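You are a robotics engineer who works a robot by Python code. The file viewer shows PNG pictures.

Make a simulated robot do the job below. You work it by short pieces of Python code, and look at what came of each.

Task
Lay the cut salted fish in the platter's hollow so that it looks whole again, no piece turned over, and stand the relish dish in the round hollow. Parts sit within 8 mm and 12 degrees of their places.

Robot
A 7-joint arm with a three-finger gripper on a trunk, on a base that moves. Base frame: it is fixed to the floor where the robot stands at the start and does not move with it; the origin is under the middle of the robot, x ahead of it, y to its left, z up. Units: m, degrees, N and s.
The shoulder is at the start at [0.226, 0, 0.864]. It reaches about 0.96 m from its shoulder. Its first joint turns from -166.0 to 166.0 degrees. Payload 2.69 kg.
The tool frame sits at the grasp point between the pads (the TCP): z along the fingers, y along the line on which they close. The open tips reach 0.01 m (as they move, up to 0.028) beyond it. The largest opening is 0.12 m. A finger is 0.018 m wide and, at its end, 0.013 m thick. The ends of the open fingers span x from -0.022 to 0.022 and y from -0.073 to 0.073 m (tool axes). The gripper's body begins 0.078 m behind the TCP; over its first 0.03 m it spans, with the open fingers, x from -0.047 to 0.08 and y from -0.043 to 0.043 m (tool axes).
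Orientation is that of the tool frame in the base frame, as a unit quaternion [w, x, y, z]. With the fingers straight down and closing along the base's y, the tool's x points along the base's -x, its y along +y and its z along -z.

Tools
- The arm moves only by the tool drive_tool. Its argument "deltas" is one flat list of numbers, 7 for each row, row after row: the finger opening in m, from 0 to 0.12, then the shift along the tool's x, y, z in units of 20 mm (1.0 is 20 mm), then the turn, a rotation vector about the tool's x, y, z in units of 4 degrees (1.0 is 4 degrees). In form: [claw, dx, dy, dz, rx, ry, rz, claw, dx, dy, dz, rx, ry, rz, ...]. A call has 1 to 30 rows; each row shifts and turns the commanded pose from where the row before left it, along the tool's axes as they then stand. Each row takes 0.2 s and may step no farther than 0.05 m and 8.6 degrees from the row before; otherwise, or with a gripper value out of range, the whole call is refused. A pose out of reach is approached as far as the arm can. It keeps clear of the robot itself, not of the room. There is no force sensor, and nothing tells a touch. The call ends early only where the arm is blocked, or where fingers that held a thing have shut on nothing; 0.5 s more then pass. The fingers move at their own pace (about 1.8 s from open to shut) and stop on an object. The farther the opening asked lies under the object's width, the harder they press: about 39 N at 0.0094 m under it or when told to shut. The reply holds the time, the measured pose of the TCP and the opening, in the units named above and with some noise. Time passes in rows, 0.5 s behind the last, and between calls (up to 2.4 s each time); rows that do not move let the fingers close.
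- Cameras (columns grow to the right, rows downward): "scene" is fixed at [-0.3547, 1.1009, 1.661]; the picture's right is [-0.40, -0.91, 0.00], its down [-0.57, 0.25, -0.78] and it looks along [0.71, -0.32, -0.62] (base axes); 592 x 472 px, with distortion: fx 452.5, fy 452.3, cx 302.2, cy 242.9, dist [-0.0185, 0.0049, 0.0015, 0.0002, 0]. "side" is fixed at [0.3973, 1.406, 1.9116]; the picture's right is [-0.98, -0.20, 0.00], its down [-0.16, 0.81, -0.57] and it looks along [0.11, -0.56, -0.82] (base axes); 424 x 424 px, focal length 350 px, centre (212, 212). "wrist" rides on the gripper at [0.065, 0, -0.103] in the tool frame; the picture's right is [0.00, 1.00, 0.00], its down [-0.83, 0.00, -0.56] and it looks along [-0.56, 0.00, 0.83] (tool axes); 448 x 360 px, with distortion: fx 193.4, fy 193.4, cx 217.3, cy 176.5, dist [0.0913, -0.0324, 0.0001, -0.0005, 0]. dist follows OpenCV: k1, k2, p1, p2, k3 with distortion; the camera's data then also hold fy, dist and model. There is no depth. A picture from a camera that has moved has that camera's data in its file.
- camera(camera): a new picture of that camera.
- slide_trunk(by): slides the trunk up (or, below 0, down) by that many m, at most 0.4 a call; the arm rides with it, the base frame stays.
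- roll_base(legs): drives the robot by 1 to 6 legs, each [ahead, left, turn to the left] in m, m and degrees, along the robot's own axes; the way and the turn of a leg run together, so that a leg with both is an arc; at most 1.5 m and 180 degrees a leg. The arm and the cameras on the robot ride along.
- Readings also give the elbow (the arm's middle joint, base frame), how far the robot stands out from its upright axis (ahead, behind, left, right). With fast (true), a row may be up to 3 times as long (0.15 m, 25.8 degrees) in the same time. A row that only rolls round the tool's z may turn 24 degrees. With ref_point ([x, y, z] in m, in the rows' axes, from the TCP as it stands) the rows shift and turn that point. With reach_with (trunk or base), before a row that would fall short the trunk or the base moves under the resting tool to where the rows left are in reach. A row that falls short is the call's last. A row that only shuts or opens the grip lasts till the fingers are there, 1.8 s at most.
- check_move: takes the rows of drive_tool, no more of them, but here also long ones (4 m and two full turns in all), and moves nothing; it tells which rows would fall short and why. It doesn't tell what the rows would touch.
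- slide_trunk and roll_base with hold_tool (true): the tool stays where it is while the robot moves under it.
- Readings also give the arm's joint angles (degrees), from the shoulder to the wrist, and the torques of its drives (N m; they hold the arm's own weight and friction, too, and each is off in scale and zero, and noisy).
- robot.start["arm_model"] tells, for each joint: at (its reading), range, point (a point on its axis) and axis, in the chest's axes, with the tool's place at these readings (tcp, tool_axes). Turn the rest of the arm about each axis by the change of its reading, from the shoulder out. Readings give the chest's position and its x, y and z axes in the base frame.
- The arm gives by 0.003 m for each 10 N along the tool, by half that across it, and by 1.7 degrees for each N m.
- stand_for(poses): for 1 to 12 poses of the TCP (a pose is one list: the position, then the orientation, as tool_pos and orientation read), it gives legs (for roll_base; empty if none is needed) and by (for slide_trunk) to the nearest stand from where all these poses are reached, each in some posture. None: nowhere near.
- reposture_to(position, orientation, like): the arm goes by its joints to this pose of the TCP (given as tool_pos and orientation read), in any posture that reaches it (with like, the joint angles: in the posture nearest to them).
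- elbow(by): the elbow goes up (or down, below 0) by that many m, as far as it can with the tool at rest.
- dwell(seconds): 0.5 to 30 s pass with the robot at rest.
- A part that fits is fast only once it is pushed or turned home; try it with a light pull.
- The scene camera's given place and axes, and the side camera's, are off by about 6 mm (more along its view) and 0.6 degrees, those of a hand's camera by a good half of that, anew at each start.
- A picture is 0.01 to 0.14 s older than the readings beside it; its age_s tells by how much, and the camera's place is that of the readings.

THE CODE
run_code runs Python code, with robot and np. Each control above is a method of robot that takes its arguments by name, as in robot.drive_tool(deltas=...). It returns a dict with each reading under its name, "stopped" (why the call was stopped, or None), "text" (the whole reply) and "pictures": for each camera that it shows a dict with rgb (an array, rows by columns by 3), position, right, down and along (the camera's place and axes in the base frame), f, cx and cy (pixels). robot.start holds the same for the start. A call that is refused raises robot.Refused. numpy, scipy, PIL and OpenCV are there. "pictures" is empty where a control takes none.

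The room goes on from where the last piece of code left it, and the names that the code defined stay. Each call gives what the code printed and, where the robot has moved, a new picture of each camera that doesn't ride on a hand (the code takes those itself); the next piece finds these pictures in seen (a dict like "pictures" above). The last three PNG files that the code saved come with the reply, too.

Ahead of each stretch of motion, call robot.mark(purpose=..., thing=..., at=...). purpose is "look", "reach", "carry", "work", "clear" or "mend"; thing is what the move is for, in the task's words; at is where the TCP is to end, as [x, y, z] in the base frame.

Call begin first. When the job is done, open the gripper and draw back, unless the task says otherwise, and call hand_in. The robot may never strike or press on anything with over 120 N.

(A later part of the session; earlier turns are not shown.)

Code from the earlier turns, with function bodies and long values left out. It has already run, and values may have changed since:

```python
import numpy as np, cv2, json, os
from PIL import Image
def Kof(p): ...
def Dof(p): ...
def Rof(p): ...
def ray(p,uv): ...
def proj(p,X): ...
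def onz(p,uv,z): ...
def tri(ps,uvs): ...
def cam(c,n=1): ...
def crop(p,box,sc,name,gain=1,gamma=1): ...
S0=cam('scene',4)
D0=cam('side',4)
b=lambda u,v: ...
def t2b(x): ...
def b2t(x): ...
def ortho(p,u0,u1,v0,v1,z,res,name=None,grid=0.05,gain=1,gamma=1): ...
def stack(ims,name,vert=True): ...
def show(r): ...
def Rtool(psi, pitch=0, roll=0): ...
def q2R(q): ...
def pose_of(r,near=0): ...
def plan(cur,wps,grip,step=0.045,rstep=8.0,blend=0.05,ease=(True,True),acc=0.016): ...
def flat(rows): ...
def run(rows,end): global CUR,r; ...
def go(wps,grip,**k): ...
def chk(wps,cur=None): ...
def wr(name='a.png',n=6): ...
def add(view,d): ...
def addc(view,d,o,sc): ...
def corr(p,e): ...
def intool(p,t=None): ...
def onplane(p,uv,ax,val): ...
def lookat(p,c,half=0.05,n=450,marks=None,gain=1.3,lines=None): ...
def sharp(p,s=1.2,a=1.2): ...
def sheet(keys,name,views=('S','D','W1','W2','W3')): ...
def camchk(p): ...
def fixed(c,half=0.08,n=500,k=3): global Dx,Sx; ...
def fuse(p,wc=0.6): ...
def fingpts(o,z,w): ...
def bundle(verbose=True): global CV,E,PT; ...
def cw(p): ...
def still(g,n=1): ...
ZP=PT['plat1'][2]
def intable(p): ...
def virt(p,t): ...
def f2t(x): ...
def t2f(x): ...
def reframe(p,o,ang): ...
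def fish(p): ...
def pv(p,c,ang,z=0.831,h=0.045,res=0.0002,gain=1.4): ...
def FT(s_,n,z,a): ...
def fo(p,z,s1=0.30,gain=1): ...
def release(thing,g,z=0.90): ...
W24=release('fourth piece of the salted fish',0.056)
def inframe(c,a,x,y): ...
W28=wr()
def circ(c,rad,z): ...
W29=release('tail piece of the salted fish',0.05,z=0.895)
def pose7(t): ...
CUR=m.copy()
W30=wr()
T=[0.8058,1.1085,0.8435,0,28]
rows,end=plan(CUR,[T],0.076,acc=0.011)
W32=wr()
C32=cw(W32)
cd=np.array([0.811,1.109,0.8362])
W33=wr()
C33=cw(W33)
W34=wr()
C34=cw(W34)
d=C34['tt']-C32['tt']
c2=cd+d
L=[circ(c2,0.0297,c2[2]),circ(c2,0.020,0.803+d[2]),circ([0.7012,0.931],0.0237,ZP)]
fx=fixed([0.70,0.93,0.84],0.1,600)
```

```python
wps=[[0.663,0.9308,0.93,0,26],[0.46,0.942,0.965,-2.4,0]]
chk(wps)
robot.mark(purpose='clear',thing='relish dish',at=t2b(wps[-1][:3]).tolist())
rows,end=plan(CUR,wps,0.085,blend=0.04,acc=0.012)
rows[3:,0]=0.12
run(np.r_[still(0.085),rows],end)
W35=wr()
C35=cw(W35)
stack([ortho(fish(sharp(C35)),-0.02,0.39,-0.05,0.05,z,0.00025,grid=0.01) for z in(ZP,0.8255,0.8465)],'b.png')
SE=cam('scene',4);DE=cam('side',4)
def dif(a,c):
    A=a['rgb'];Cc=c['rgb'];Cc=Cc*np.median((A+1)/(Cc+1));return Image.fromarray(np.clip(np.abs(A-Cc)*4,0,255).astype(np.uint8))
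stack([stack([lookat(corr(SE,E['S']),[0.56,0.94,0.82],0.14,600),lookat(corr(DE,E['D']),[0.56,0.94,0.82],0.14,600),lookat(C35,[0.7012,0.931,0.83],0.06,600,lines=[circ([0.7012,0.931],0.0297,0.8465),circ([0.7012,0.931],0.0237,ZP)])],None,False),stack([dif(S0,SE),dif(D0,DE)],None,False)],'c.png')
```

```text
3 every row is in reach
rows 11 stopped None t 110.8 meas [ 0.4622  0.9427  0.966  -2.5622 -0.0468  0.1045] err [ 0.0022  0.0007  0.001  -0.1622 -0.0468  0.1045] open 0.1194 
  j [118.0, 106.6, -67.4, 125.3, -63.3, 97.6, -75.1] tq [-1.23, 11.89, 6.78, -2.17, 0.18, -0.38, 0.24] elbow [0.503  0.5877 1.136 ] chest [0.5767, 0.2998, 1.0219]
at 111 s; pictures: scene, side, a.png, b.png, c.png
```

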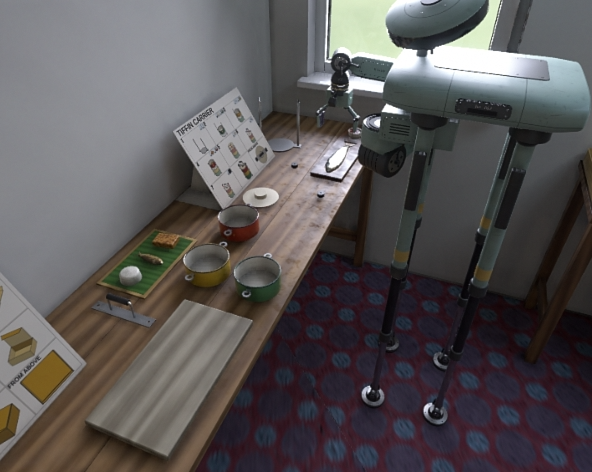

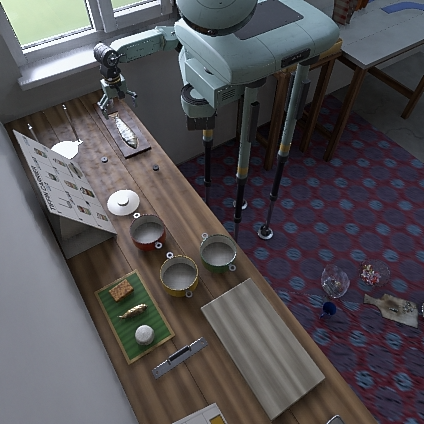

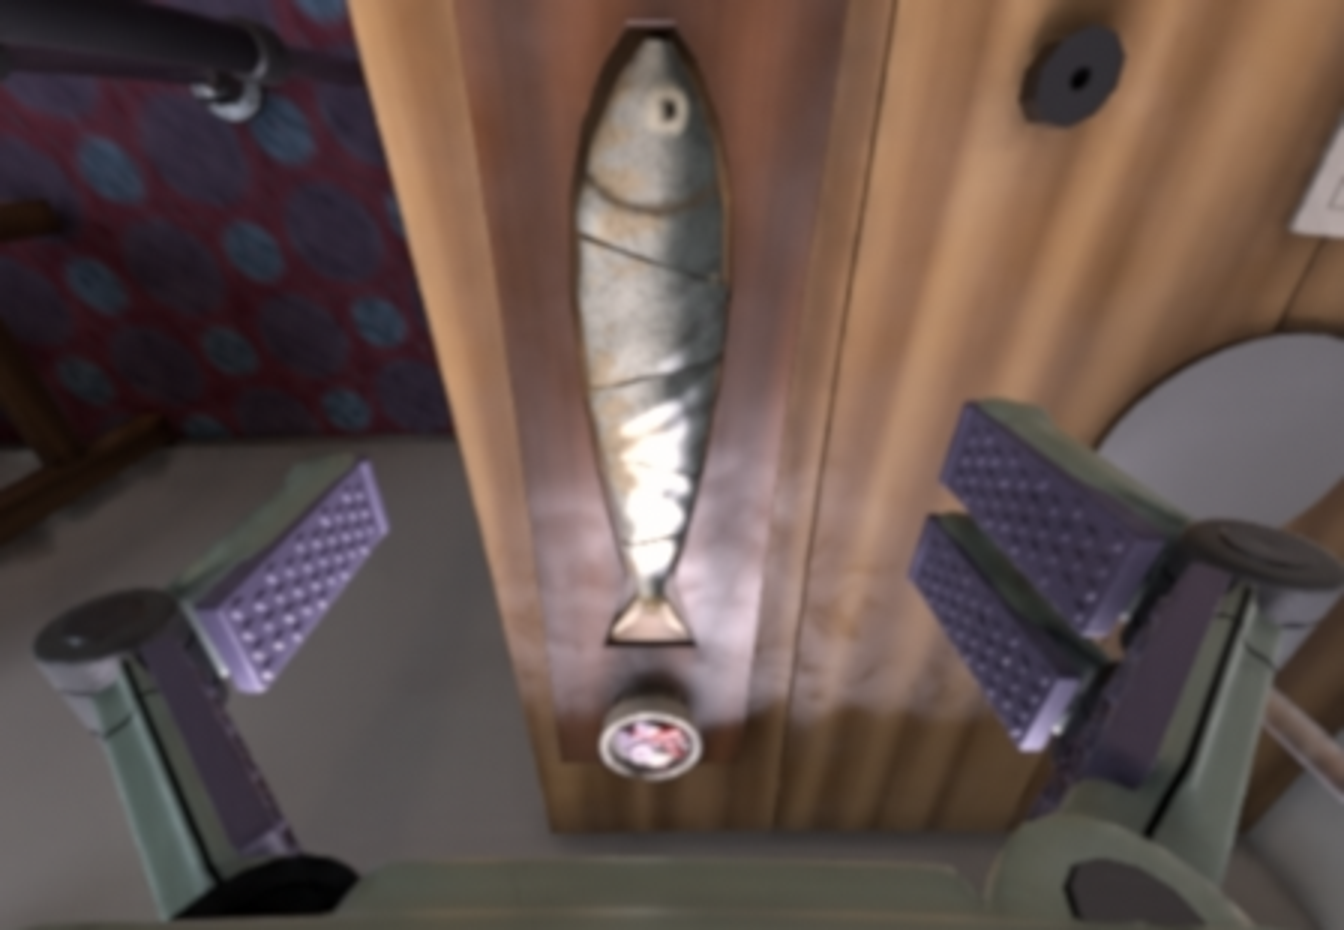

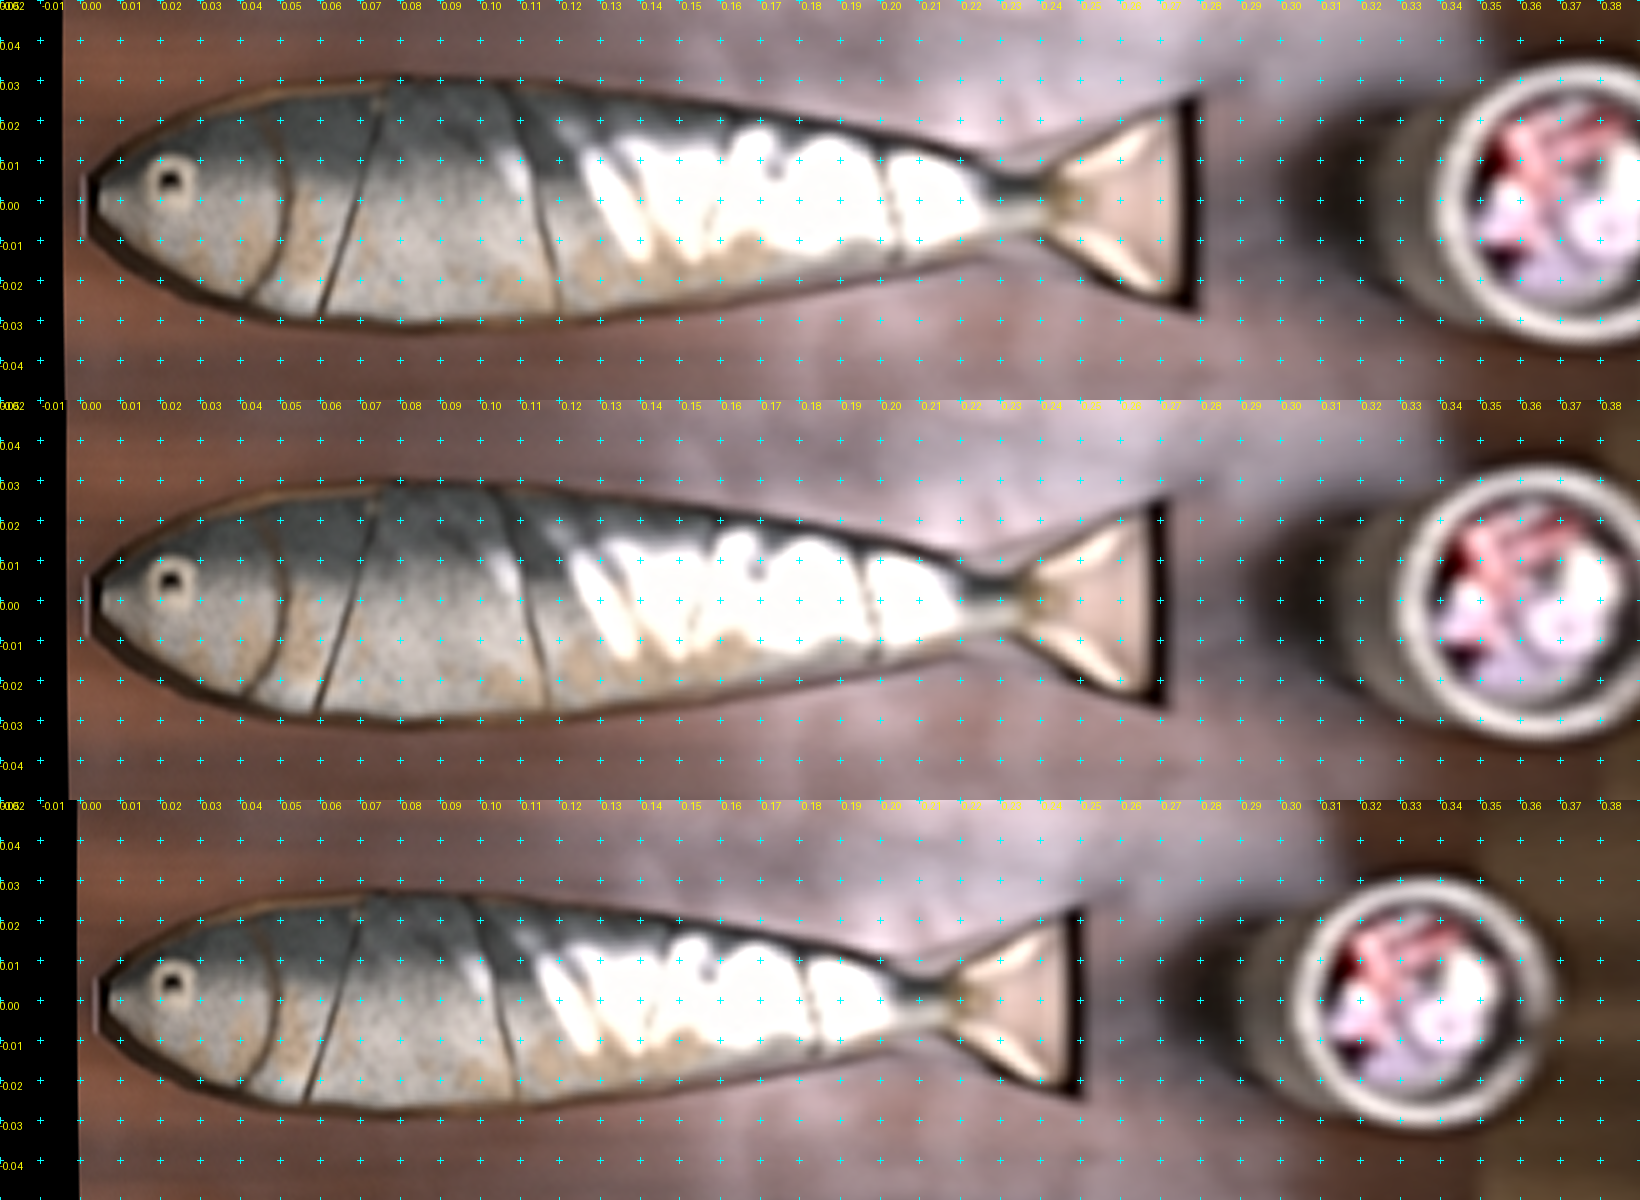

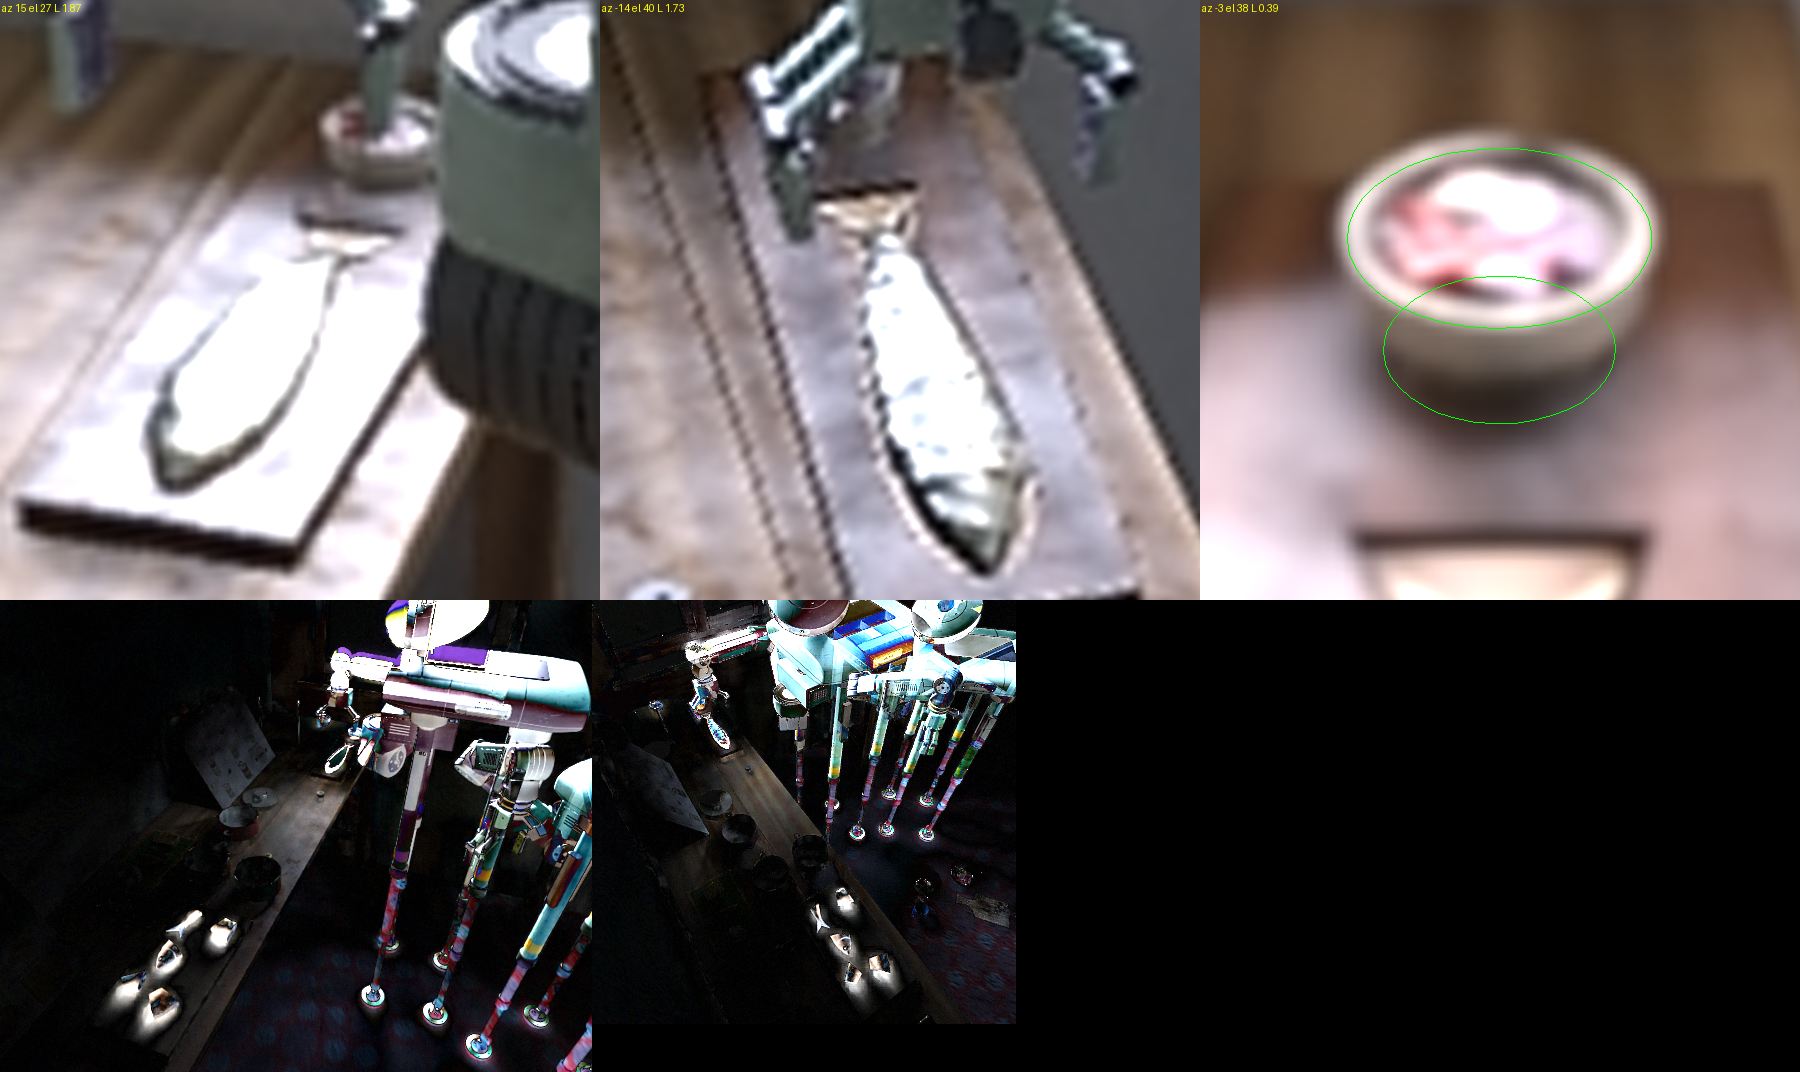

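Request:
hand_in()

```text
Handed in.
```

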